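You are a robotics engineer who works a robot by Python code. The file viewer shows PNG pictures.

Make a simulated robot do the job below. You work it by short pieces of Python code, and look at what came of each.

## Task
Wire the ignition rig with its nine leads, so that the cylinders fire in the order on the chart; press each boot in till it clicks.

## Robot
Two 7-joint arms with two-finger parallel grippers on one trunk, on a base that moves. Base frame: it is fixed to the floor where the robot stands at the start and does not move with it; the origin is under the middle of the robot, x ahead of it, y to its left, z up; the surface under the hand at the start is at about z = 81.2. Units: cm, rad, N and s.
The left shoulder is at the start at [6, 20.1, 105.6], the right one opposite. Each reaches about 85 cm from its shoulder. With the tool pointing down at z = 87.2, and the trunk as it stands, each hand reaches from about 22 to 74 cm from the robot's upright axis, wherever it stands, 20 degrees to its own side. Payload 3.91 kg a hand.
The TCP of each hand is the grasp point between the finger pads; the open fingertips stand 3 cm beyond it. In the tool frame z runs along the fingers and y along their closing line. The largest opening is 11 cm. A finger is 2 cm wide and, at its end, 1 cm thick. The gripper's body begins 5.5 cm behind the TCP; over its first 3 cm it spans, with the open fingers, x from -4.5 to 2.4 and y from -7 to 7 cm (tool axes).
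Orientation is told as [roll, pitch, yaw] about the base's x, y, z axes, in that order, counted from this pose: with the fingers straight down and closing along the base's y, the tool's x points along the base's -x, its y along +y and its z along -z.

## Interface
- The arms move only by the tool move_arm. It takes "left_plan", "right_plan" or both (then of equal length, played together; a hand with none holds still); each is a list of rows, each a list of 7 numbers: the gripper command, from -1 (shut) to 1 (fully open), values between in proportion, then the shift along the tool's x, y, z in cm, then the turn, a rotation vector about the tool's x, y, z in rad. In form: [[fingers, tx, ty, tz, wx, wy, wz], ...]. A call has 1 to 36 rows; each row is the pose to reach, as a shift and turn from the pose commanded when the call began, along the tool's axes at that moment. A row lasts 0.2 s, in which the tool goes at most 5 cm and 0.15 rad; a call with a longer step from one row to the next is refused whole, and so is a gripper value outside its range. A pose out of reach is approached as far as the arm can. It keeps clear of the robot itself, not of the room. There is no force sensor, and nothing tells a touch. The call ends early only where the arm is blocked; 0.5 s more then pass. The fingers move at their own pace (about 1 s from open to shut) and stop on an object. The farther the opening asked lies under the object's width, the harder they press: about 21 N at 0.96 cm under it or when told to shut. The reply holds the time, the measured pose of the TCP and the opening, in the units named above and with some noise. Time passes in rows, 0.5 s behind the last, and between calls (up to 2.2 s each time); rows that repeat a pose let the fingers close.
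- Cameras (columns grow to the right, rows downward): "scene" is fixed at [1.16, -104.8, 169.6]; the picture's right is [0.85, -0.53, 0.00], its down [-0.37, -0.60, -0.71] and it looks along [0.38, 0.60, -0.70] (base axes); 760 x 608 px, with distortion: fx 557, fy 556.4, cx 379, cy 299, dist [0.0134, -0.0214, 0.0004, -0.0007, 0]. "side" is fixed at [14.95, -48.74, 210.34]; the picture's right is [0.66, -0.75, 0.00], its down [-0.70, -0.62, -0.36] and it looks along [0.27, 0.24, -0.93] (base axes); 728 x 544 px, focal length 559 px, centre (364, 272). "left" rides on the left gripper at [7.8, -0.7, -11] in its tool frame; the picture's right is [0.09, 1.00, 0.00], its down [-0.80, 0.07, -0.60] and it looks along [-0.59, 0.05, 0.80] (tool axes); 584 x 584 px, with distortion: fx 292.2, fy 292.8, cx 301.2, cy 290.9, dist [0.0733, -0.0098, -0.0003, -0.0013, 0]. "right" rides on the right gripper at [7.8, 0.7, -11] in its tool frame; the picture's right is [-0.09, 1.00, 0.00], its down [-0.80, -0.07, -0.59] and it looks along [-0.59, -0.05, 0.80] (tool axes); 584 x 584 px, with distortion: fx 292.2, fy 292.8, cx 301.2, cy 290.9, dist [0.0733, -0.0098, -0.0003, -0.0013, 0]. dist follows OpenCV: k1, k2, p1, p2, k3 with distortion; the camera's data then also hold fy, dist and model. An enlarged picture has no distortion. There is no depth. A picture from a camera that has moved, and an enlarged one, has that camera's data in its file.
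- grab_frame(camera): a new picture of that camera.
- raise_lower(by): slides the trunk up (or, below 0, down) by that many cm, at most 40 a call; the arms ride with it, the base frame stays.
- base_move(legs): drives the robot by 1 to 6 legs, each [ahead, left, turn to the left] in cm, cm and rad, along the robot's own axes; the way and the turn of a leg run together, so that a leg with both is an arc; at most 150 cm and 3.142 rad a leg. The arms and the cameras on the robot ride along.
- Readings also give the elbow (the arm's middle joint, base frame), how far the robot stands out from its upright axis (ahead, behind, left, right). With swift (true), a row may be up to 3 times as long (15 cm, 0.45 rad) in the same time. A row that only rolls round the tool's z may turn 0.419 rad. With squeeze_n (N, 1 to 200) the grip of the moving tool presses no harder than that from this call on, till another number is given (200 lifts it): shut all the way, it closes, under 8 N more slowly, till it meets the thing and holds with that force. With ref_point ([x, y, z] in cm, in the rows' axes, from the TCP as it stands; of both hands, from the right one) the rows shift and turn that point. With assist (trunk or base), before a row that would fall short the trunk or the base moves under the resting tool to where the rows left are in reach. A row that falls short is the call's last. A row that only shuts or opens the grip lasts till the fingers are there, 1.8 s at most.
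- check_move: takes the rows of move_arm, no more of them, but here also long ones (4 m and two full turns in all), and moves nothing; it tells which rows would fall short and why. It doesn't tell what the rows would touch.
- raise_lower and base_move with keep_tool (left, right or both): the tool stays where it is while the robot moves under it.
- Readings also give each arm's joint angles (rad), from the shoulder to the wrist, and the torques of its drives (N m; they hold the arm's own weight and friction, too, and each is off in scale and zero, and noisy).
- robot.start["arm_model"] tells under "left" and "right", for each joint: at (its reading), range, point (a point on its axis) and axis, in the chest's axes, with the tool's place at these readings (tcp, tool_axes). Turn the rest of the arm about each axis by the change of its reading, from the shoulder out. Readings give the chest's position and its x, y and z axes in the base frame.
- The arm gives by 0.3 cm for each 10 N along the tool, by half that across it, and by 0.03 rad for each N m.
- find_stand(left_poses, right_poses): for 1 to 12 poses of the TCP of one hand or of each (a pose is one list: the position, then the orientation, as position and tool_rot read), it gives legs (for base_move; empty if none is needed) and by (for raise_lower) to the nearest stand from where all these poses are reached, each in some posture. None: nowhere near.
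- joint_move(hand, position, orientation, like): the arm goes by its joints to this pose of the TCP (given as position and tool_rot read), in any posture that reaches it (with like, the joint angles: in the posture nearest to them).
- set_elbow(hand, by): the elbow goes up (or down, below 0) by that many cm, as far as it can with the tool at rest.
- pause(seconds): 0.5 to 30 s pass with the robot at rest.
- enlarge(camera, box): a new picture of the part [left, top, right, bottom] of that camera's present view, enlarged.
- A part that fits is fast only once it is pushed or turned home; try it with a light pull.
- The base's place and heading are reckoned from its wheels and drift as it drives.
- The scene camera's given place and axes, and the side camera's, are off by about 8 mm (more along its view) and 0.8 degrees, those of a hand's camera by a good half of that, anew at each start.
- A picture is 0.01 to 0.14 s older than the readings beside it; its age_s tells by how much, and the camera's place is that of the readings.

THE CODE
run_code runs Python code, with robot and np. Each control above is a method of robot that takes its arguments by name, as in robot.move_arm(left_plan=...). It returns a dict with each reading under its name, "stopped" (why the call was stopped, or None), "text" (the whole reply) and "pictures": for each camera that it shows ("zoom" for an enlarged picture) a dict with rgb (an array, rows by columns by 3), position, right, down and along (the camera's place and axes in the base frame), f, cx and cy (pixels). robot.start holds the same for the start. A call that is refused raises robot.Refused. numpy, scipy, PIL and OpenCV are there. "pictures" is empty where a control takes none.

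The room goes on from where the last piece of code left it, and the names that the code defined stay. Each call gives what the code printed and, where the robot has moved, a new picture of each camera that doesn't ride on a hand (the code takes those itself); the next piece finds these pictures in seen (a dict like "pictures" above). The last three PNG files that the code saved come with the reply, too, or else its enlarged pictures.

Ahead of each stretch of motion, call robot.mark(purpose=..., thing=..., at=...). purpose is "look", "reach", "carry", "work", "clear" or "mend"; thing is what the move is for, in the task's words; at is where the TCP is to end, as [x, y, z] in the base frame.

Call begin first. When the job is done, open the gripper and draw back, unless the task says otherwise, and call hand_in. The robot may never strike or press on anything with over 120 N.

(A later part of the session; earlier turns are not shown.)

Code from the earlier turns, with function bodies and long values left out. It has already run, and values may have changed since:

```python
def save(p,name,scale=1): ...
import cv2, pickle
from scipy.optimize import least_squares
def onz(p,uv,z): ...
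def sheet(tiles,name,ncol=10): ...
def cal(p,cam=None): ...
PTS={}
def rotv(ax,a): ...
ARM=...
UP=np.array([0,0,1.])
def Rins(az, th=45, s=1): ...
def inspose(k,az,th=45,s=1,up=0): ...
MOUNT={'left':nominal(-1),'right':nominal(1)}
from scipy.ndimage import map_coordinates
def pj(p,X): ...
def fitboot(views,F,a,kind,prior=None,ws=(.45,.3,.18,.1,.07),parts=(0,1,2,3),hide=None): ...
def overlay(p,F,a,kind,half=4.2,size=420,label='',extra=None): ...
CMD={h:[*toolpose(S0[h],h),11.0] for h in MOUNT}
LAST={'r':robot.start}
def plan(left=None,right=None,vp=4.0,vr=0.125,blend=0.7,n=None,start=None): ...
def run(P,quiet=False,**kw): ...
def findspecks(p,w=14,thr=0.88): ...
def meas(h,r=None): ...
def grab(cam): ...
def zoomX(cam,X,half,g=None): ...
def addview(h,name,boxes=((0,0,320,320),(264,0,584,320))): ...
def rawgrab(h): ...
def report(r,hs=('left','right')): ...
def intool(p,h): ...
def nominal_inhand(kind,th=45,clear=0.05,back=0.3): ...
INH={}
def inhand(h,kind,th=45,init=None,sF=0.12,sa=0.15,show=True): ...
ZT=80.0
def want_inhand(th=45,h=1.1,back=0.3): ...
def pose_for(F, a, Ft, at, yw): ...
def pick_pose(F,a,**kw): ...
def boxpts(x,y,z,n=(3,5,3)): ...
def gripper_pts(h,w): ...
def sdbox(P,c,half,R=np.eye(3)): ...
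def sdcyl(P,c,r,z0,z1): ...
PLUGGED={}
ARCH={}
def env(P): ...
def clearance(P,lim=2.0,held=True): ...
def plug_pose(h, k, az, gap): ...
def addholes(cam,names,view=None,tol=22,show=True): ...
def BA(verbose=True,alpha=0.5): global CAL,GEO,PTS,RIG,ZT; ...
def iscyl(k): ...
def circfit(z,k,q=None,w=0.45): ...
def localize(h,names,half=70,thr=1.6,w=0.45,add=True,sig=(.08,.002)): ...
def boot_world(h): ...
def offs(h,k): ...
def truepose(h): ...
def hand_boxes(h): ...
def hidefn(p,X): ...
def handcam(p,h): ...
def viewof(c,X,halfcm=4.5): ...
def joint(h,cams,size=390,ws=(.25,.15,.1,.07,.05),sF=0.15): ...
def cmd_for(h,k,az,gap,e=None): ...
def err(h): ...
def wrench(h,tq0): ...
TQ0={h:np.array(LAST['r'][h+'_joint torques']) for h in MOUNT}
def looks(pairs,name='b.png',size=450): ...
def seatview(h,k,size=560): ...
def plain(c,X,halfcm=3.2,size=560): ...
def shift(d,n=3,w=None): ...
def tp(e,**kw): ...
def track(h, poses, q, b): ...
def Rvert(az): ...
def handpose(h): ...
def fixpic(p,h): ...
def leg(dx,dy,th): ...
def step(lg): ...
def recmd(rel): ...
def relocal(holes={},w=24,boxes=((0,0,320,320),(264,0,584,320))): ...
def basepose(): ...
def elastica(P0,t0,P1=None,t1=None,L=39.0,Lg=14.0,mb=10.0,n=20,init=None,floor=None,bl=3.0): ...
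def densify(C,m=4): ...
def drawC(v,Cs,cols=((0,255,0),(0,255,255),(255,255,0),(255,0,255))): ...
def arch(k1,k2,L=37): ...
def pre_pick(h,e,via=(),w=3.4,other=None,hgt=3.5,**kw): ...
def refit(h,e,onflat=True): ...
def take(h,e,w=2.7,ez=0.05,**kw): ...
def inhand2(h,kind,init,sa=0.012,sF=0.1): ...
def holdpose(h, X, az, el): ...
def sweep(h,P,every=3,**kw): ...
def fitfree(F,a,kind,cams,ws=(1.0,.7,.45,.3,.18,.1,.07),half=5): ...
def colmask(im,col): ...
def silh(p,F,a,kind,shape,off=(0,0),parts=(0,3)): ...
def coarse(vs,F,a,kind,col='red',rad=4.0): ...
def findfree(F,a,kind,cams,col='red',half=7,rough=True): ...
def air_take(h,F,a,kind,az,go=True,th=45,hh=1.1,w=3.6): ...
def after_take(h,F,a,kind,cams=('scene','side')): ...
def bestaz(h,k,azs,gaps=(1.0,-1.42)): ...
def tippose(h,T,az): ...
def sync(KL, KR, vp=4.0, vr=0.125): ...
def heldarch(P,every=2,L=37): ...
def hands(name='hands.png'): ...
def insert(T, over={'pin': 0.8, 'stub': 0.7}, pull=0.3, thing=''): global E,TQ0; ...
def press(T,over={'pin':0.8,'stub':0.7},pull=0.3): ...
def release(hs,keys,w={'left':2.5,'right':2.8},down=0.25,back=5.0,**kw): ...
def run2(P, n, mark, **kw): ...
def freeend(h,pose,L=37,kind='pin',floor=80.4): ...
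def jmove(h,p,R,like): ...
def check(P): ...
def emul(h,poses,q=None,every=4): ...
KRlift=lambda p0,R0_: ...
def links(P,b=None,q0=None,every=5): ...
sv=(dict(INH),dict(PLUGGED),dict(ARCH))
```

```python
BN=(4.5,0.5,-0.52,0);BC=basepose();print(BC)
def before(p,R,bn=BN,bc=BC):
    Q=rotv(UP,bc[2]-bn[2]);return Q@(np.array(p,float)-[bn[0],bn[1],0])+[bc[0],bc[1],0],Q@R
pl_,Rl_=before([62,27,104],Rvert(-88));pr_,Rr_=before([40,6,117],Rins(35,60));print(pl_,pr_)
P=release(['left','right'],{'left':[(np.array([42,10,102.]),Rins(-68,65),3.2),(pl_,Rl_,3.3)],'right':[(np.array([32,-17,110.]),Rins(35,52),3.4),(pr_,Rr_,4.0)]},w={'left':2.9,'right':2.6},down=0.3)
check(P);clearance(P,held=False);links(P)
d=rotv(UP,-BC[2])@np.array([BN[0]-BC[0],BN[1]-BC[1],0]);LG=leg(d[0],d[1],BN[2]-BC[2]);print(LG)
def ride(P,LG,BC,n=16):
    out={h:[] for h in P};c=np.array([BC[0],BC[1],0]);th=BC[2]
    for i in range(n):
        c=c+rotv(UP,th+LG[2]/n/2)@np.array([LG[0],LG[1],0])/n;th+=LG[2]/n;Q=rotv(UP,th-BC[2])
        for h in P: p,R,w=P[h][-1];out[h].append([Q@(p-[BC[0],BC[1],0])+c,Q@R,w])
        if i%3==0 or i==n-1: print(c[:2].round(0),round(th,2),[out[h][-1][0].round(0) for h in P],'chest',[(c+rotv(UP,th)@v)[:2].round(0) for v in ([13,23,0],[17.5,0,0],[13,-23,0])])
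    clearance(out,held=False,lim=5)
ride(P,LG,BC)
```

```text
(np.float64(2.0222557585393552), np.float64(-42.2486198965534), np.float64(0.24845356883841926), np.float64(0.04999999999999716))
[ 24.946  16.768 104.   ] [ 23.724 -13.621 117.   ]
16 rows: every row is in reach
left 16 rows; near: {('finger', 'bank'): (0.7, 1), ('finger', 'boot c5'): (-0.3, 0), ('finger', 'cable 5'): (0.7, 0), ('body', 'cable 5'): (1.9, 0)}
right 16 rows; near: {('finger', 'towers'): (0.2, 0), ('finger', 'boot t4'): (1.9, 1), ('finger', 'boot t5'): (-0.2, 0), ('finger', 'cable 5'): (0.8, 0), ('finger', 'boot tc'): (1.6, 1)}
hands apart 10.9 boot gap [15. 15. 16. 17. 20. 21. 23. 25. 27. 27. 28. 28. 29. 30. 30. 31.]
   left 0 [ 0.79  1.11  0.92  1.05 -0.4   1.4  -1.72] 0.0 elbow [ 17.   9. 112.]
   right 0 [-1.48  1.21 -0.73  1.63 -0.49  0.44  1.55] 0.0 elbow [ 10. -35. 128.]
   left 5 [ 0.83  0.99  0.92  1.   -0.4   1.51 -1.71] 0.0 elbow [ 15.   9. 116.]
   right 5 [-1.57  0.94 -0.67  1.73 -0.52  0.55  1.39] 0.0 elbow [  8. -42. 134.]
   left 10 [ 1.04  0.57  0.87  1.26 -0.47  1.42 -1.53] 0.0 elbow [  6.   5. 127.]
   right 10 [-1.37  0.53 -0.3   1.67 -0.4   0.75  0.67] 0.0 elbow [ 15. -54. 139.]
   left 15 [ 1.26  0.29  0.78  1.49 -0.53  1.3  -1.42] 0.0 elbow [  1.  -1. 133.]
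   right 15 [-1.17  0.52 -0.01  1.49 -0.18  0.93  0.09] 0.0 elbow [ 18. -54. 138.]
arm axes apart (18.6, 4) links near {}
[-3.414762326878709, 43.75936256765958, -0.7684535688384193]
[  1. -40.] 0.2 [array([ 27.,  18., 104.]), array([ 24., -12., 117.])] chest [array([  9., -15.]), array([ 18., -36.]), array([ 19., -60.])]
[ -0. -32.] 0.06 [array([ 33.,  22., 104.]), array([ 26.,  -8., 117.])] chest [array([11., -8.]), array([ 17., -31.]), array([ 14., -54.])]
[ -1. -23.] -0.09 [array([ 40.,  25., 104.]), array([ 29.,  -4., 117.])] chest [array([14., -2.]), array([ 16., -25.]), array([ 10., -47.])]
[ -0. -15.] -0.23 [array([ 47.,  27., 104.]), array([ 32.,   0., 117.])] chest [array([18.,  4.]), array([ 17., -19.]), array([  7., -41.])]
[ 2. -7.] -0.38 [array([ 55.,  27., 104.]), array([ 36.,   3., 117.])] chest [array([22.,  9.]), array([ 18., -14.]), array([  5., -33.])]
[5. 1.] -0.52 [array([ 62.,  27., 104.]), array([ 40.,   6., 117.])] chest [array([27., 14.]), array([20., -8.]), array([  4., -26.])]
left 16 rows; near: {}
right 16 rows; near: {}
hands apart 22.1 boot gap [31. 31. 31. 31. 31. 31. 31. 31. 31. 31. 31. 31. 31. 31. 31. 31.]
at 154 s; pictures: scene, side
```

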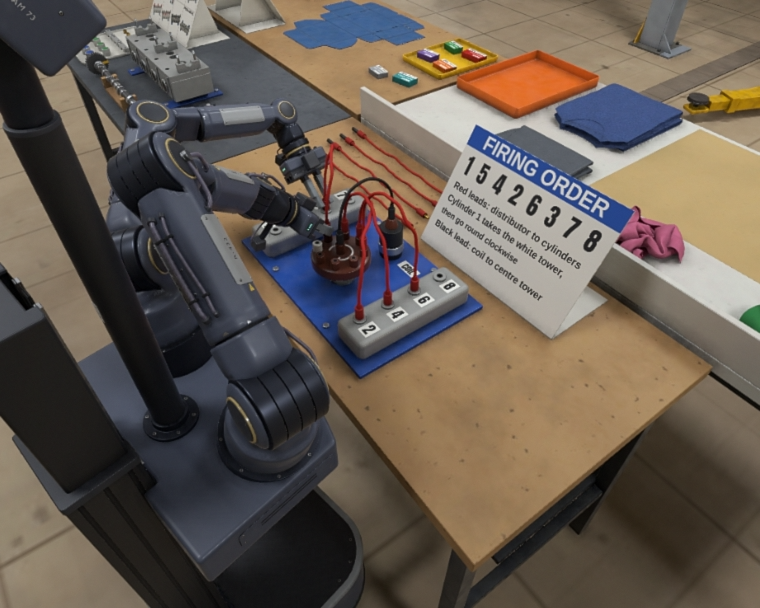

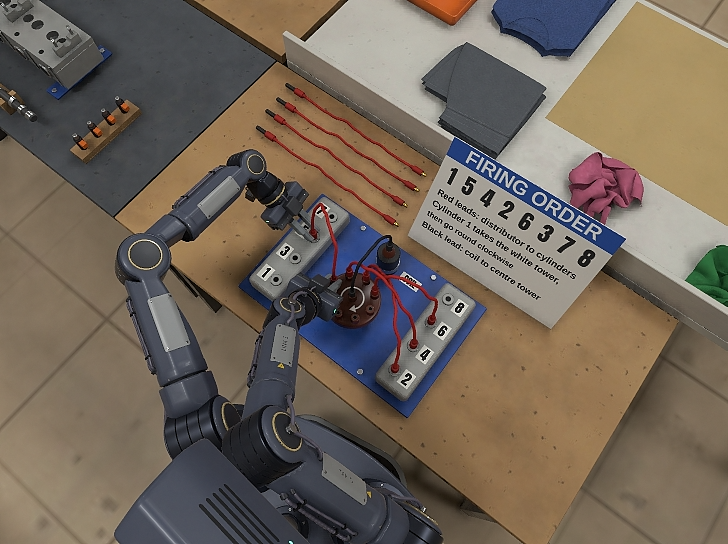

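```python
P=release(['left','right'],{'left':[(np.array([42,10,101.]),Rins(-68,65),3.2),(pl_-UP*2,Rl_,3.3)],'right':[(np.array([32,-17,109.]),Rins(35,52),3.4),(pr_-UP*3,Rr_,4.0)]},w={'left':2.9,'right':2.6},down=0.3)
assert check(P)
robot.mark(purpose='clear',thing='red lead of cylinder 5',at=list(map(float,pr_)))
r=run(P);INH.clear()
rel={h:(handpose(h)[1].T@(CMD[h][0]-handpose(h)[0]),handpose(h)[1].T@CMD[h][1]) for h in MOUNT}
robot.mark(purpose='reach',thing='red leads left of the chart',at=[62.,27.,105.])
r=robot.raise_lower(by=3);LAST['r']=r;print(r['stopped'],r['chest position'])
_=step([LG])
save(np.hstack([rawgrab('left')['rgb'],rawgrab('right')['rgb']]),'hands.png',1.2)
```

```text
16 rows: every row is in reach
t 157.7 stopped None chest [2.02, -42.7, 105.43]
left [ 24.694  16.581 102.191] d [-0.252 -0.187  0.191] dr [-3.7 -7.1  2.9] w 3.24 df [-0.    0.08 -0.02] 
   q [1.257, 0.305, 0.773, 1.518, -0.536, 1.251, -1.407] el [1.3, -1.53, 132.55] 
   tq [-2.38, -12.16, 3.39, -5.62, -0.06, 0.09, 0.02]
right [ 23.674 -13.547 114.116] d [-0.05   0.073  0.116] dr [-3.9  1.7 -2.3] w 3.97 df [ 0.01 -0.25 -0.15] 
   q [-1.121, 0.536, 0.051, 1.562, -0.229, 0.853, 0.129] el [18.87, -54.68, 137.98] 
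   tq [-1.72, -11.05, 0.86, -6.48, -0.08, -0.56, 0.04]
None [2.11, -42.66, 108.42]
time: 161.8
left_position: [62.34, 27.55, 105.16]
left_tool_rot: [0.001, -0.006, -1.528]
left_width: 3.24
left_joint angles: [1.278, 0.312, 0.803, 1.52, -0.55, 1.257, -1.398]
left_joint torques: [-1.73, -12.78, 3.17, -5.31, 0.07, 0.0, -0.01]
left_elbow: [32.79, 31.62, 135.49]
right_position: [40.74, 6.39, 116.98]
right_tool_rot: [0.003, -0.518, 0.61]
right_width: 3.97
right_joint angles: [-1.119, 0.538, 0.052, 1.562, -0.23, 0.853, 0.131]
right_joint torques: [-2.01, -11.42, 1.19, -6.44, -0.11, -0.5, 0.0]
right_elbow: [8.93, -19.57, 140.98]
trunk travel left (down, up): [-52.9, 6.1]
robot x, y, heading: [4.71, 0.52, -0.512]
stands out: [42.8, 28.7, 60.7, 29.3]
chest position: [5.01, 0.68, 108.55]
chest axes: [[0.8708, -0.4917, -0.0011], [0.4917, 0.8708, -0.0018], [0.0018, 0.001, 1.0]]
at 162 s; pictures: scene, side, hands.png
```

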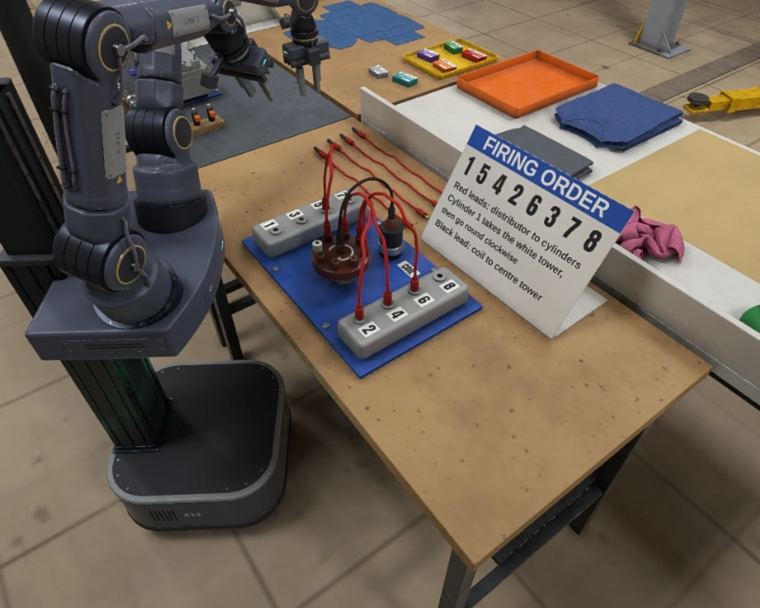

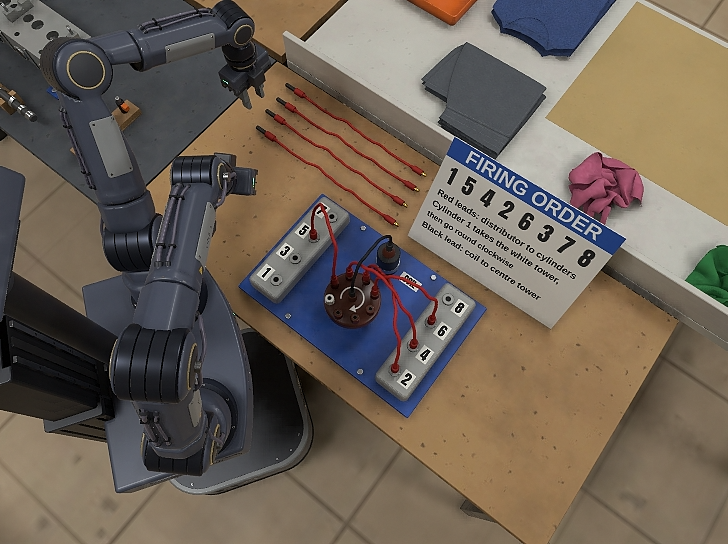

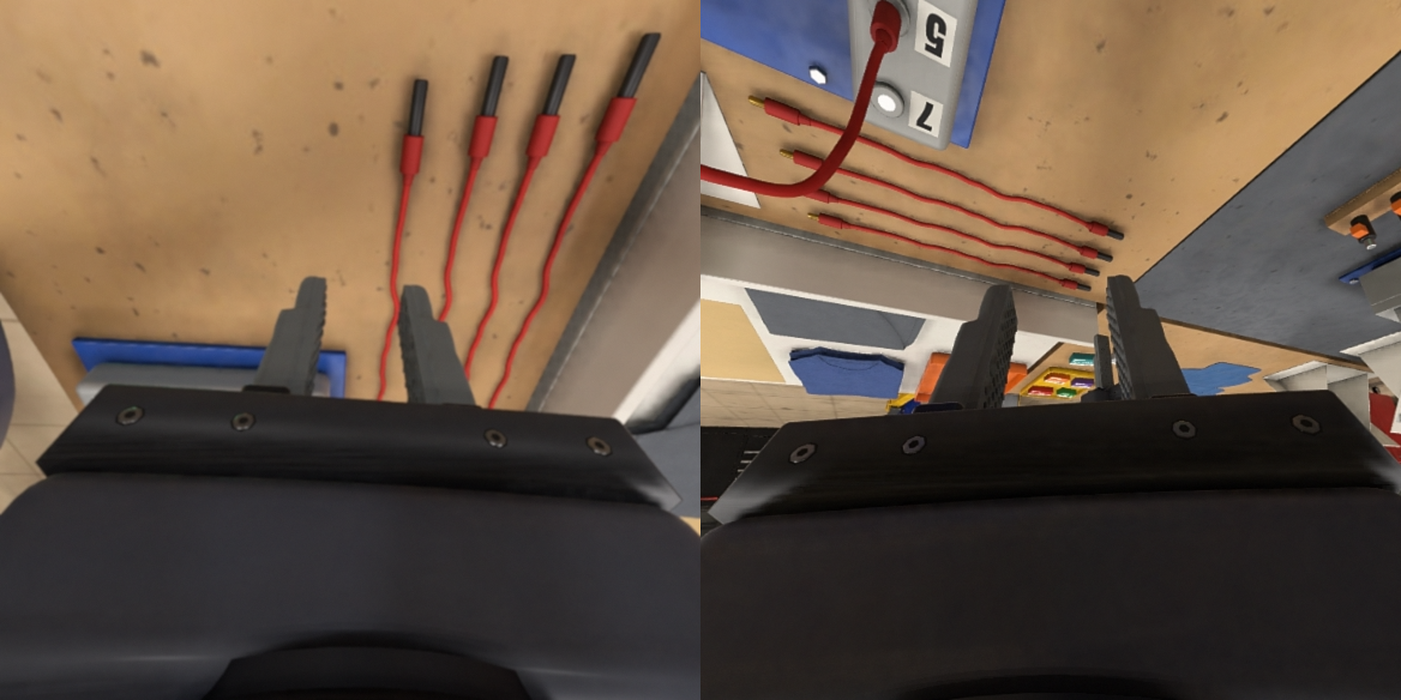

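```python
relocal({},w=24);relocal({'right':['c7']},w=8);recmd(rel);print(basepose())
from scipy.ndimage import distance_transform_edt
def trace(keys,show='arch.png'):
    V=[cal(zoomX('scene',[47,-20,96],90)),cal(zoomX('side',[47,-20,96],90))];DT={}
    for i,v in enumerate(V):
        for col in('red','black'):
            m=colmask(v['rgb'],col)>0 if col=='red' else (v['rgb'].max(2)<45)
            DT[i,col]=cv2.GaussianBlur((distance_transform_edt(~m)-np.minimum(distance_transform_edt(m),6)+6).astype(np.float32),(0,0),1.2)/(v['f']/118)
    for k in keys:
        C0=ARCH[k][::2];n=len(C0);s_=np.linspace(0,1,n);Bm=np.stack([np.sin(np.pi*s_)*np.sin(j*np.pi*s_) for j in range(1,8)],1);col='black' if k=='b' else 'red'
        def f(x):
            C=C0+Bm@x.reshape(7,3);r=[x/1.2*0.3]
            for i,v in enumerate(V): u=pj(v,C);r.append(map_coordinates(DT[i,col],[u[:,1],u[:,0]],order=1,mode='nearest')*1.5)
            return np.concatenate(r)
        x=least_squares(f,np.zeros(21),loss='soft_l1').x;D_=Bm@x.reshape(7,3);ARCH[k]=densify(C0+D_,2);print(k,'moved',np.abs(D_).max(0).round(1),'top',ARCH[k][ARCH[k][:,2].argmax()].round(1))
    save(np.hstack([drawC(v,[ARCH[k][::3] for k in ARCH])[:544] for v in V]),show)
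trace(list(ARCH))
```

```text
shift [ 0.223 -1.289 -0.013] at [59.124 25.558]
left 25 median res [-0.029 -0.021] [0.05 0.03 0.04 0.03 0.01 0.05 0.06 0.05 0.04 0.03 0.   0.01 0.07 0.02 0.02 0.02 0.05 0.06 0.08 0.1  0.06 0.05 0.07 0.06 2.75]
right 30 median res [0.015 0.013] [0.09 0.05 0.04 0.1  0.05 0.03 0.04 0.05 0.05 0.01 0.02 0.1  0.05 0.06 0.03 0.02 0.02 0.02 0.01 0.01 0.02 0.02 0.02 0.03 0.01 0.   0.01 0.01 0.01 0.02]
shift [-0.001 -0.003  0.   ] at [59.34 24.16]
left 25 median res [-0.029 -0.016] [0.06 0.03 0.04 0.04 0.01 0.03 0.07 0.06 0.04 0.03 0.01 0.02 0.05 0.03 0.03 0.02 0.06 0.06 0.08 0.08 0.07 0.04 0.03 0.06 0.05]
right 31 median res [0.015 0.011] [0.09 0.04 0.03 0.1  0.06 0.04 0.03 0.06 0.04 0.02 0.02 0.1  0.05 0.08 0.03 0.01 0.03 0.02 0.02 0.01 0.01 0.02 0.02 0.01 0.02 0.01 0.   0.   0.   0.01 0.01]
(np.float64(4.450304976130028), np.float64(0.394327259444682), np.float64(-0.5213692929087389), np.float64(3.0))
2 moved [1.3 2.2 1.4] top [ 45.1 -25.6 106.3]
6 moved [0.7 0.8 1.3] top [ 49.7 -31.2 107.5]
4 moved [0.9 0.7 0.7] top [ 47.2 -27.3 105.5]
b moved [1.  0.4 0.7] top [ 50.9 -20.  104.4]
5 moved [2.5 1.5 2. ] top [ 47.8 -11.4 105.7]
at 162 s; pictures: arch.png
```

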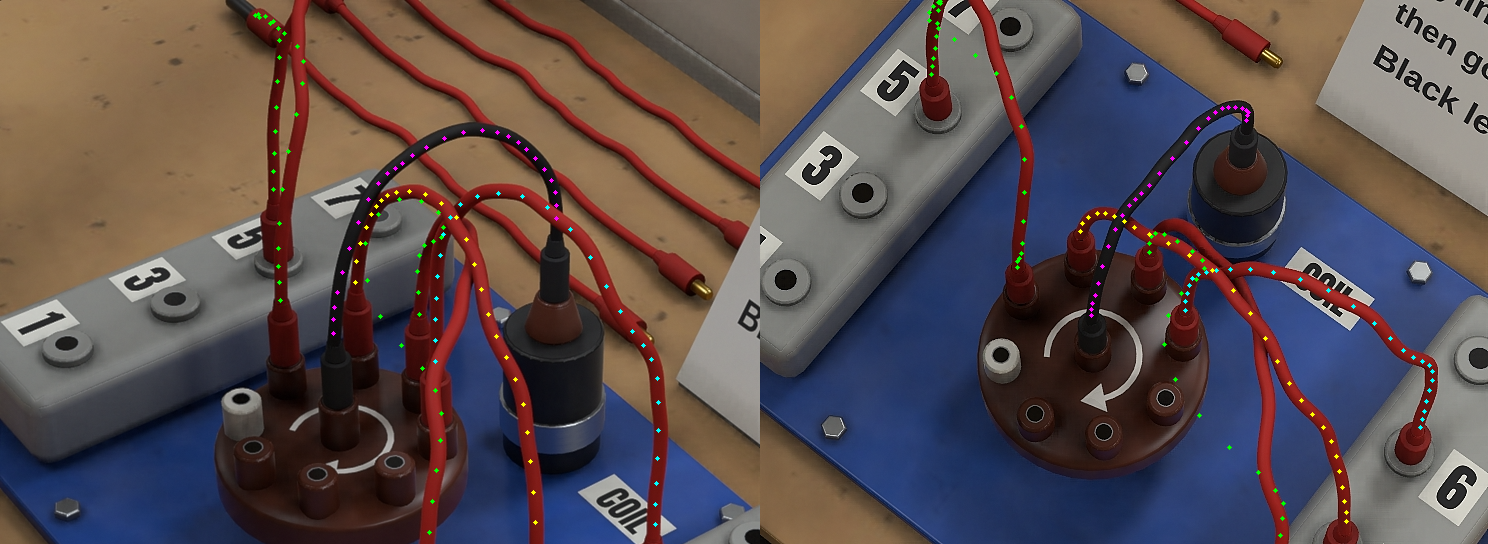

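```python
def bump(C,d,c=0.5):
    s_=np.linspace(0,1,len(C));s_=np.interp(s_,[0,c,1],[0,.5,1]);return C+np.outer(np.sin(np.pi*s_)**2,d)
ARCH['2']=bump(arch('t2','c2'),[2.0,-1.5,-1.5],0.38);ARCH['5']=bump(arch('t5','c5'),[1.2,-0.5,0],0.4)
trace(['2'])
P,pg=pre_pick('left','L1s',w=3.2);links(P)
robot.mark(purpose='reach',thing='plug boot of a red lead',at=list(map(float,pg)))
r=run(P);save(refit('left','L1s'),'b.png')
```

```text
2 moved [0.6 0.4 0.9] top [ 46.2 -30.2 104.4]
8 rows: every row is in reach
left 8 rows; near: {}
   left 0 [ 1.22  0.35  0.78  1.54 -0.64  1.24 -1.33] 0.0 elbow [ 34.  31. 135.]
   left 5 [ 0.81  0.75  0.44  1.57 -1.36  1.32 -0.71] 0.0 elbow [ 46.  28. 126.]
   left 7 [ 0.75  0.88  0.36  1.51 -1.46  1.39 -0.61] 0.0 elbow [ 48.  26. 123.]
arm axes apart (19.1, 7) links near {}
t 163.7 stopped None chest [5.07, 0.62, 108.43]
left [65.656 27.957 86.472] d [-0.21  -0.066  0.115] dr [-6.  -2.9  3.8] w 3.24 df [-0.    0.06  0.06] 
   q [0.742, 0.862, 0.347, 1.513, -1.45, 1.375, -0.613] el [48.23, 26.41, 123.16] 
   tq [-3.67, -16.14, 2.63, -2.7, -0.49, 0.76, 0.02]
L1s moved [-0.031 -0.103  0.003] 0.2
at 164 s; pictures: scene, side, arch.png, b.png
```

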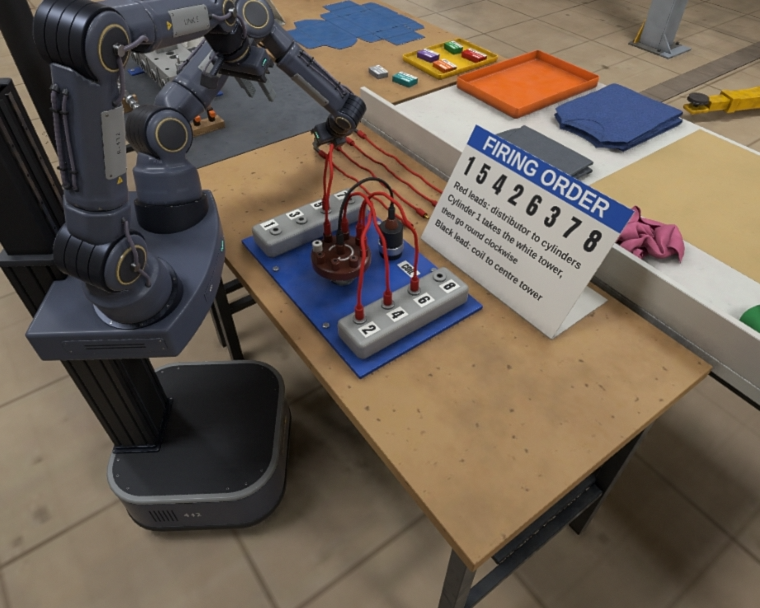

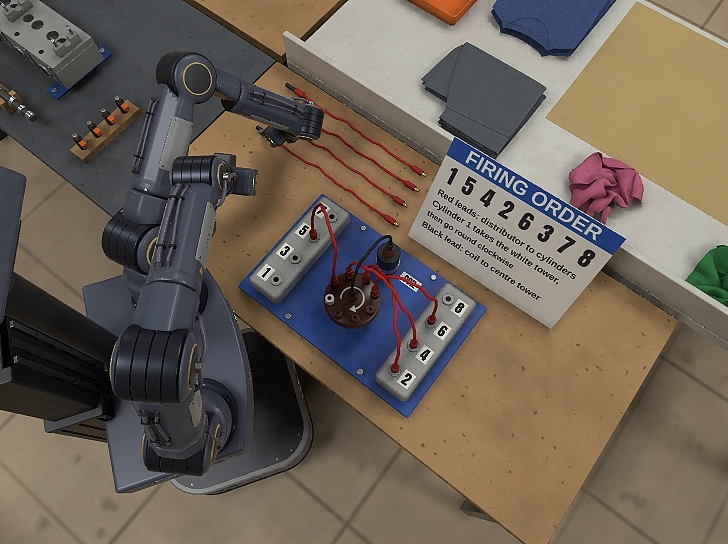

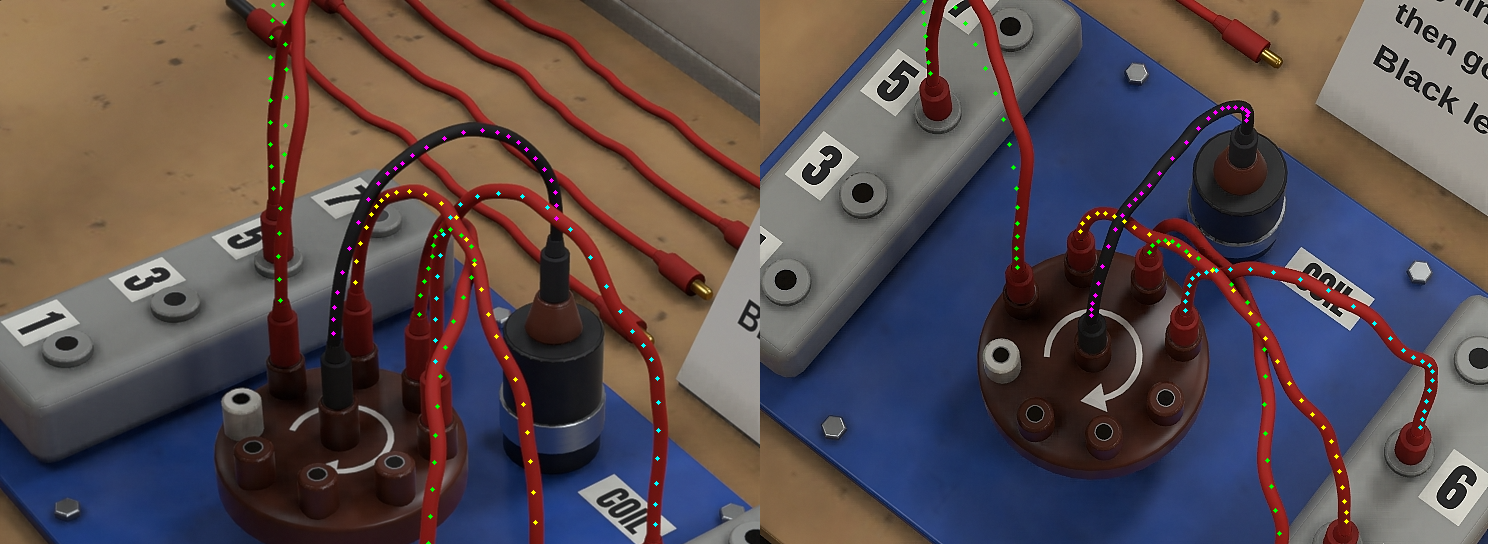

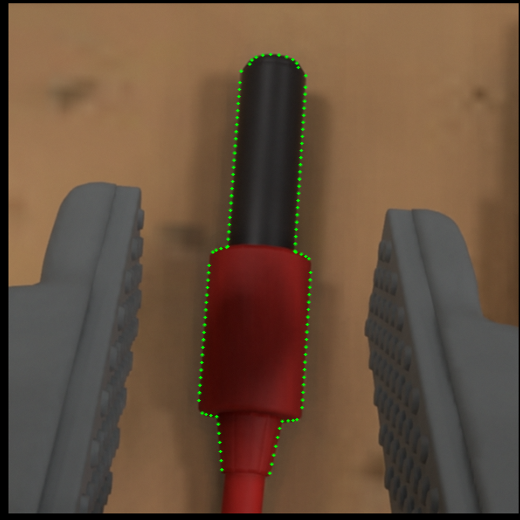

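```python
ARCH['5']=bump(ARCH['5'],[0.8,-0.4,0],0.45)
save(take('left','L1s',w=2.7,ez=0.1),'b.png')
def KLlift(p0,R0_,x):
    return [(p0+[0,-0.5,4],R0_,0,.7),(*holdpose('left',[x-1,31,107],-87,38),0,.65),(*holdpose('left',[0.5*(x+54),36,115],-94,52),0,.65),(*holdpose('left',[54,39,118],-105,58),0,.5)]
KL=KLlift(*CMD['left'][:2],66)
Fw,aw,C=freeend('left',KL[-1]);Fw=Fw+[0,-1,1.5];print(Fw,aw)
pw,Rw=pose_for(Fw,aw,*want_inhand(),Rins(55)[:,1]);WAITR=(pw-Rw[:,2]*13+UP*3,Rw,4.0);print(WAITR[0])
P=plan(left=KL,right=[WAITR],blend=1.2);ok=check(P);clearance(P);sweep('left',P,every=4);Q=links(P)
P2=plan(right=[(pw,Rw,3)],start={'right':list(WAITR)});clearance(P2,held=False);links(P2,q0=Q)
```

```text
t 165.6 stopped None chest [5.04, 0.58, 108.54]
left [65.742 27.878 82.881] d [-0.314 -0.109  0.236] dr [-3.6 -1.7  4.5] w 1.66 df [ 0.   -0.09  0.02] 
   q [0.749, 0.958, 0.328, 1.471, -1.496, 1.354, -0.569] el [49.53, 26.24, 120.37] 
   tq [-4.01, -15.74, 2.87, -2.61, -0.35, 0.72, -0.02]
corner z 80.06
left in hand F [ 0.832 -0.016  3.699] a [0.708 0.006 0.706] tilt 44.9 off-axis 0.04 along 0.04
[49.336 20.595 90.739] [-0.039 -0.147 -0.988]
[ 43.623  13.554 107.481]
20 rows: every row is in reach
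left 20 rows; near: {('finger', 'table'): (1.0, 0), ('held', 'table'): (1.8, 0)}
right 20 rows; near: {}
hands apart 19.7 boot gap []
0 free end [ 67.9 -11.1  79.7] [ 0.04 -0.88  0.47] {}
4 free end [67.6 -9.9 80.3] [ 0.05 -1.    0.05] {}
8 free end [66.9 -3.5 81.1] [ 0.04 -0.86 -0.5 ] {}
12 free end [62.9 11.7 81.7] [ 0.   -0.3  -0.95] {}
16 free end [54.7 19.7 86.9] [-0.02 -0.15 -0.99] {}
19 free end [49.3 21.6 89.2] [-0.04 -0.15 -0.99] {}
   left 0 [ 0.75  0.94  0.34  1.48 -1.48  1.36 -0.59] 0.0 elbow [ 49.  26. 121.]
   right 0 [-1.12  0.54  0.05  1.58 -0.23  0.83  0.12] 0.0 elbow [  9. -20. 141.]
   left 5 [ 0.92  0.59  0.52  1.53 -1.18  1.29 -0.94] 0.0 elbow [ 41.  30. 130.]
   right 5 [-1.09  0.6   0.09  1.59 -0.23  0.72  0.04] 0.0 elbow [ 11. -19. 140.]
   left 10 [ 1.2   0.37  0.71  1.33 -0.69  1.38 -1.45] 0.0 elbow [ 34.  31. 134.]
   right 10 [-1.05  0.67  0.14  1.6  -0.23  0.62 -0.05] 0.0 elbow [ 13. -18. 140.]
   left 15 [ 1.51  0.26  0.78  1.12 -0.31  1.64 -1.98] 0.0 elbow [ 30.  31. 136.]
   right 15 [-1.01  0.76  0.18  1.58 -0.24  0.53 -0.14] 0.0 elbow [ 15. -17. 138.]
   left 19 [ 1.65  0.21  0.74  1.07 -0.18  1.78 -2.3 ] 0.0 elbow [ 28.  31. 137.]
   right 19 [-0.99  0.81  0.22  1.57 -0.25  0.49 -0.2 ] 0.0 elbow [ 17. -17. 137.]
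arm axes apart (18.2, 3) links near {}
right 5 rows; near: {}
   right 0 [-1.    0.87  0.2   1.55 -0.26  0.44 -0.2 ] 0.0 elbow [ 18. -16. 136.]
   right 4 [-1.05  1.22  0.15  1.34 -0.28  0.3  -0.19] 0.0 elbow [ 24.  -9. 129.]
arm axes apart (19.8, 4) links near {}
at 166 s; pictures: scene, side, b.png
```

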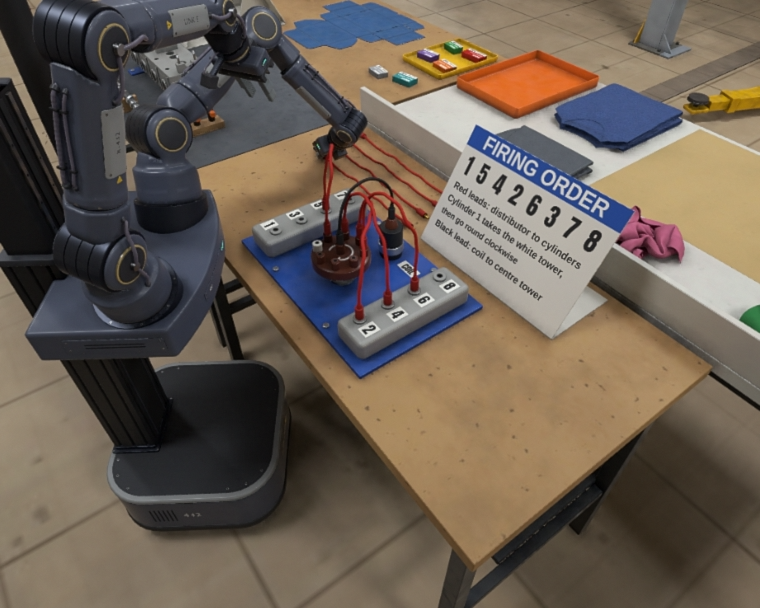

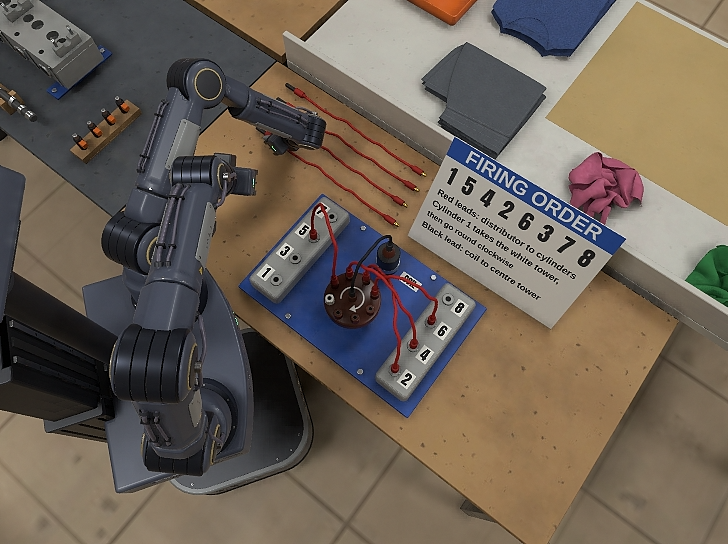

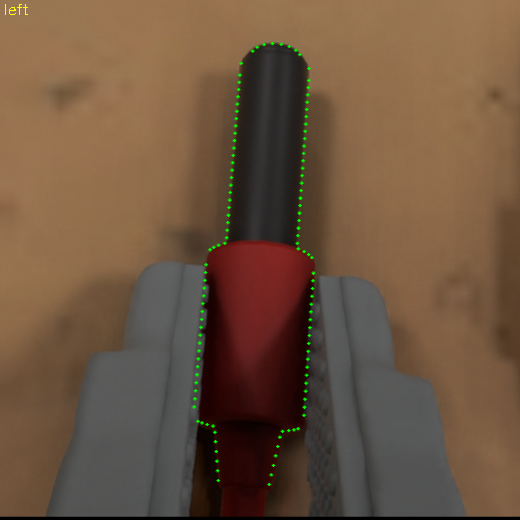

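```python
P=plan(left=KL,right=[WAITR],blend=1.2,n=29);assert check(P)
robot.mark(purpose='carry',thing='red lead for cylinder 1',at=list(map(float,KL[-1][0])))
r=run(P)
```

```text
29 rows: every row is in reach
t 171.9 stopped None chest [5.06, 0.73, 108.45]
left [ 54.161  41.136 118.68 ] d [-0.401  0.174  0.111] dr [-8.   1.6  3.2] w 1.66 df [0.   0.05 0.02] 
   q [1.689, 0.216, 0.778, 1.065, -0.182, 1.784, -2.295] el [28.35, 31.21, 136.96] 
   tq [-0.87, -12.2, 2.01, -6.31, 0.23, 0.3, 0.04]
right [ 43.709  13.636 107.509] d [0.086 0.082 0.028] dr [ 1.9  7.  -3.4] w 3.97 df [ 0.02 -0.02 -0.14] 
   q [-0.986, 0.819, 0.222, 1.559, -0.248, 0.49, -0.201] el [17.79, -16.64, 137.23] 
   tq [-1.91, -15.29, 2.2, -5.79, 0.12, -0.59, 0.02]
at 172 s; pictures: scene, side
```

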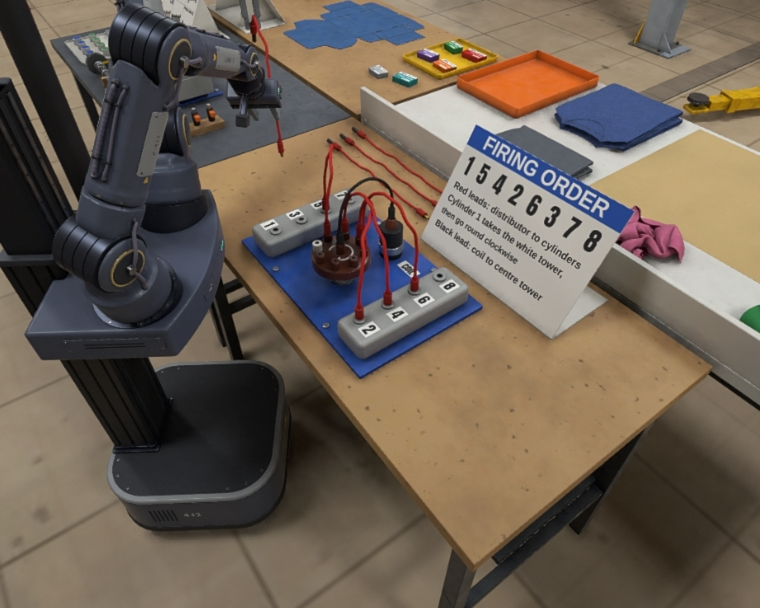

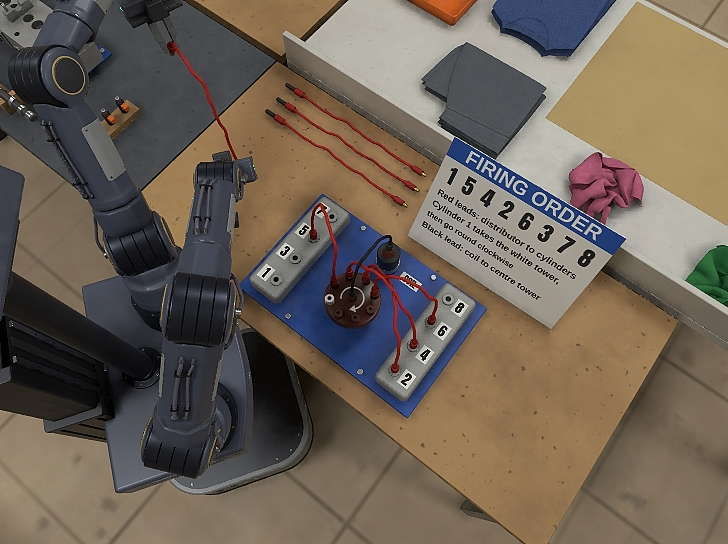

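```python
vs=[viewof(c,Fw,8) for c in('right','scene','side')]
sheet([overlay(v,Fw,aw,'pin',size=440,half=8,label=v['cam']) for v in vs if v is not None],'b0.png',3)
```

```text
at 175 s; pictures: b0.png
```

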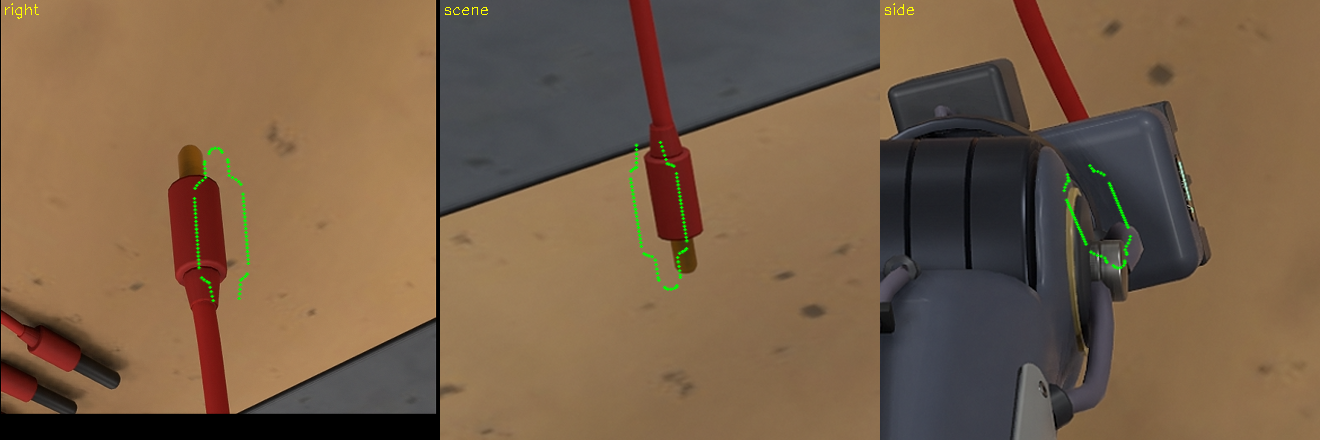

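```python
def approach(h,F,a,kind,az,cams,thing,back=5.5,w=3.8):
    pg,Rg=pose_for(F,a,*want_inhand(h=1.0),Rins(az)[:,1])
    P=plan(**{h:[(pg-Rg[:,2]*back,Rg,w)]},vp=3.2);assert check(P);clearance(P,held=False)
    robot.mark(purpose='reach',thing=thing,at=list(map(float,pg)));run(P)
    vs=[viewof(c,F-a,4.5) for c in [h]+cams];a0=a
    F1,a1=fitboot(vs[:1],F,a,kind,lambda F_,a_:np.r_[(a_-a0)/0.03],ws=(.5,.3,.2,.12,.08));print('own',F1,a1)
    F2,a2=fitboot(vs,F1,a1,kind,None,ws=(.25,.15,.1,.07),hide=hidefn);print('all',F2,a2)
    sheet([overlay(v,F2,a2,kind,size=440,half=4,label=v['cam']) for v in vs],'b.png',len(vs));return F1,a1,F2,a2
def close_on(h,F,a,kind,az,sa=0.025):
    pg,Rg=pose_for(F,a,*want_inhand(h=1.0),Rins(az)[:,1]);ep,eR=err(h)
    P=plan(**{h:[(pg-ep,eR.T@Rg,2.8)]},vp=1.6);P[h]+=[[pg-ep,eR.T@Rg,0.0]];clearance(P,held=False);run(P)
    p,R=handpose(h);save(inhand2(h,kind,(R.T@(F-p),R.T@a),sa=sa,sF=0.15),'b.png')
F,a,tl=findfree(Fw,aw,'pin',['right','scene'])
F1,a1,F2,a2=approach('right',F,a,'pin',42,['scene'],'pin boot of the lead for cylinder 1')
```

```text
coarse res [0.03 0.03]
free boot [49.864 20.256 91.278] [-0.024 -0.148 -0.989]
4 rows: every row is in reach
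right 4 rows; near: {}
t 180.2 stopped None chest [5.05, 0.76, 108.45]
right [45.696 17.605 98.911] d [-0.116  0.11   0.024] dr [-2.3  6.6  3.1] w 3.87 df [-0.02 -0.03 -0.14] 
   q [-1.29, 1.045, -0.106, 1.515, -0.265, 0.257, 0.152] el [17.32, -6.12, 134.11] 
   tq [-1.54, -17.32, 0.66, -5.45, -0.07, -0.59, -0.02]
own [49.835 20.597 91.044] [-0.025 -0.136 -0.99 ]
all [50.203 20.879 90.72 ] [-0.028 -0.149 -0.988]
at 181 s; pictures: scene, side, b.png
```

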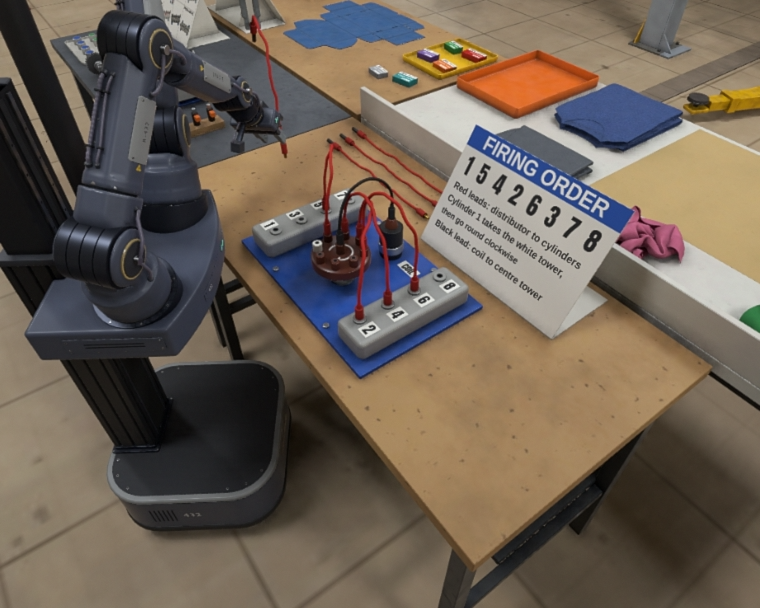

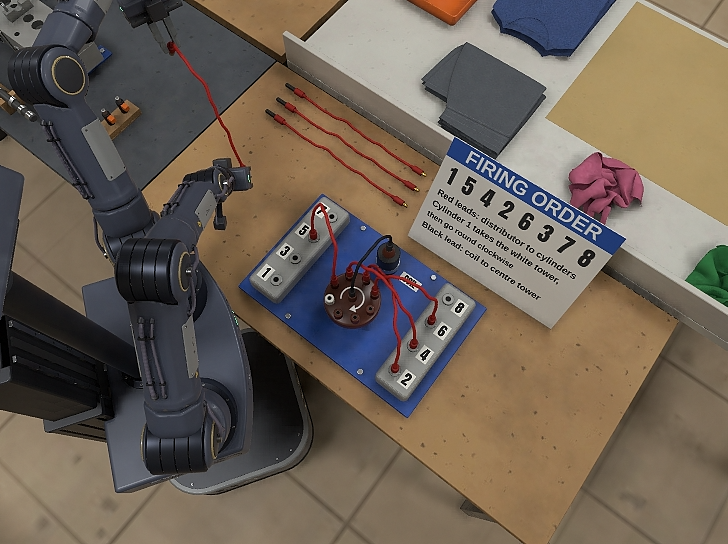

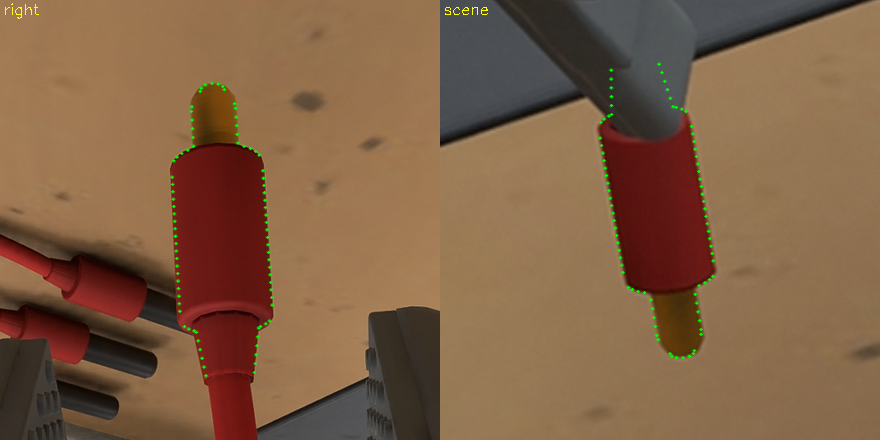

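```python
vs=[viewof(c,F1-a1,4.5) for c in ['right','scene']];a0=a1
F1,a1=fitboot(vs[:1],F1,a1,'pin',lambda F_,a_:np.r_[(a_-a0)/0.03],ws=(.5,.3,.2,.12,.08));print('own',F1,a1)
sheet([overlay(v,F1,a1,'pin',size=440,half=4,label=v['cam']) for v in vs],'b.png',2)
# how far is the right hand's pose off here?
z=fixpic(robot.enlarge(camera='right',box=[120,0,440,320])['pictures']['zoom'],'right');print([(onz(cal(z),uv,ZT)-PTS[nm])[:2].round(2) for nm,uv in findspecks(z)])
```

```text
own [49.865 20.345 91.142] [-0.018 -0.139 -0.99 ]
[array([-0.17,  0.2 ]), array([-0.14,  0.17]), array([-0.11,  0.16]), array([-0.16,  0.12]), array([-0.09,  0.15]), array([-0.13,  0.14]), array([-0.13,  0.14]), array([-0.15,  0.11]), array([-0.11,  0.12]), array([-0.08,  0.14]), array([-0.13,  0.13]), array([-0.09,  0.13]), array([-0.09,  0.13])]
at 181 s; pictures: b.png
```

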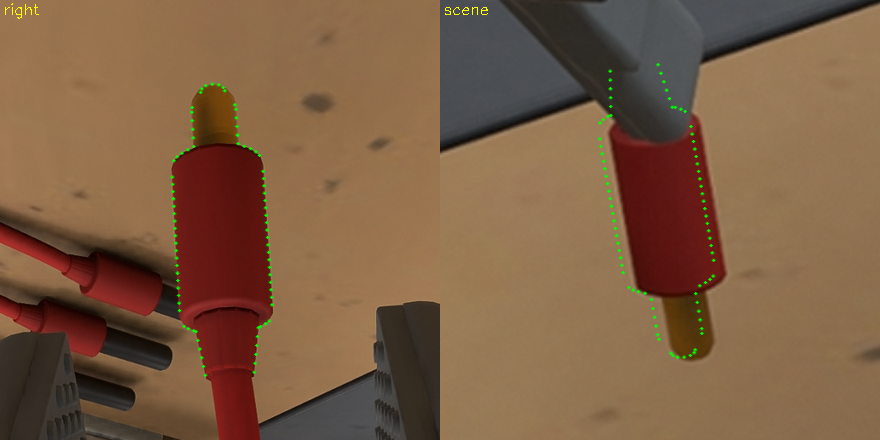

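```python
close_on('right',F1+[0.04,0.04,-0.04],a1,'pin',42)
bestaz('right','t1',[0,10,20]);bestaz('left','c1',[-105,-115,-125])
AZ={'left':-115,'right':12}
KR=[(*tippose('right',[46,12,98],40),0),(*tippose('right',[39,-3,101],28),0),(*tippose('right',[38.5,-15.5,98],12),0,.9),(*tippose('right',[39.6,-16.9,94],12),0,.7),(*plug_pose('right','t1',12,0.9),0,.4)]
KL=[(*tippose('left',[52,32,111],-108),0),(*tippose('left',[46,17,104],-112),0),(*tippose('left',[38,1,98],-115),0,.9),(*tippose('left',[36.3,-2.7,91.5],-115),0,.7),(*plug_pose('left','c1',-115,1.0),0,.4)]
P=plan(**sync(KL,KR),blend=0.8);ok=check(P);clearance(P);heldarch(P);links(P,every=4)
```

```text
right 6 rows; near: {}
t 183.1 stopped None chest [5.06, 0.77, 108.46]
right [48.522 19.529 94.609] d [-0.203  0.036  0.239] dr [-3.   6.  -2.5] w 1.45 df [-0.04 -0.14 -0.12] 
   q [-1.276, 1.206, -0.119, 1.386, -0.262, 0.206, 0.164] el [19.89, -3.37, 130.34] 
   tq [-1.8, -19.09, 0.22, -5.44, -0.08, -0.61, 0.02]
right in hand F [0.896 0.002 3.506] a [ 0.707 -0.004  0.707] tilt 45.0 off-axis -0.12 along -0.22
0 {'finger/boot tc': 2.2, 'finger/boot t5': 1.7, 'finger/cable 5': 2.3}
10 {'finger/boot tc': 2.0, 'finger/boot t5': 1.9}
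20 {'finger/boot tc': 1.8, 'finger/boot t5': 2.2, 'finger/cable b': 2.5}
-105 {}
-115 {}
-125 {}
21 rows: every row is in reach
left 21 rows; near: {('held', 'bank'): (1.5, 20)}
right 21 rows; near: {('held', 'towers'): (0.9, 20), ('finger', 'boot t5'): (2.0, 20)}
hands apart 12.0 boot gap [29. 28. 27. 27. 26. 25. 24. 23. 22. 21. 20. 19. 18. 17. 17. 16. 15. 15. 14. 14. 14.]
[(0, 121, {}), (2, 122, {}), (4, 123, {}), (6, 123, {}), (8, 122, {}), (10, 121, {}), (12, 120, {}), (14, 118, {}), (16, 115, {}), (18, 112, {}), (20, 111, {}), (20, 111, {})]
   left 0 [ 1.67  0.22  0.77  1.07 -0.15  1.81 -2.29] 0.0 elbow [ 28.  31. 137.]
   right 0 [-1.26  1.16 -0.11  1.44 -0.27  0.17  0.16] 0.0 elbow [ 19.  -4. 131.]
   left 4 [ 1.72  0.3   0.84  1.15  0.12  1.99 -2.22] 0.0 elbow [ 29.  34. 135.]
   right 4 [-1.15  0.84 -0.06  1.78 -0.27  0.06  0.12] 0.0 elbow [ 16. -13. 137.]
   left 8 [ 1.88  0.05  0.99  1.71  0.31  1.68 -2.34] 0.0 elbow [ 26.  27. 139.]
   right 8 [-1.17  0.49 -0.24  2.16 -0.26  0.01  0.14] 0.0 elbow [  7. -20. 141.]
   left 12 [ 1.8  -0.17  1.08  2.12  0.52  1.39 -2.39] 0.0 elbow [ 24.  20. 142.]
   right 12 [-1.2   0.38 -0.49  2.33 -0.27 -0.08  0.13] 0.0 elbow [  4. -22. 142.]
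   left 16 [ 1.51  0.27  1.29  2.36  0.26  0.77 -1.91] 0.0 elbow [ 30.  32. 136.]
   right 16 [-1.01  0.47 -0.51  2.38 -0.32 -0.26  0.13] 0.0 elbow [  8. -22. 141.]
   left 20 [ 1.2   0.5   0.99  2.41  0.05  0.5  -1.79] 0.0 elbow [ 37.  33. 131.]
   right 20 [-0.92  0.62 -0.48  2.38 -0.34 -0.42  0.13] 0.0 elbow [ 13. -21. 140.]
arm axes apart (16.3, 0) links near {}
at 183 s; pictures: scene, side, b.png
```

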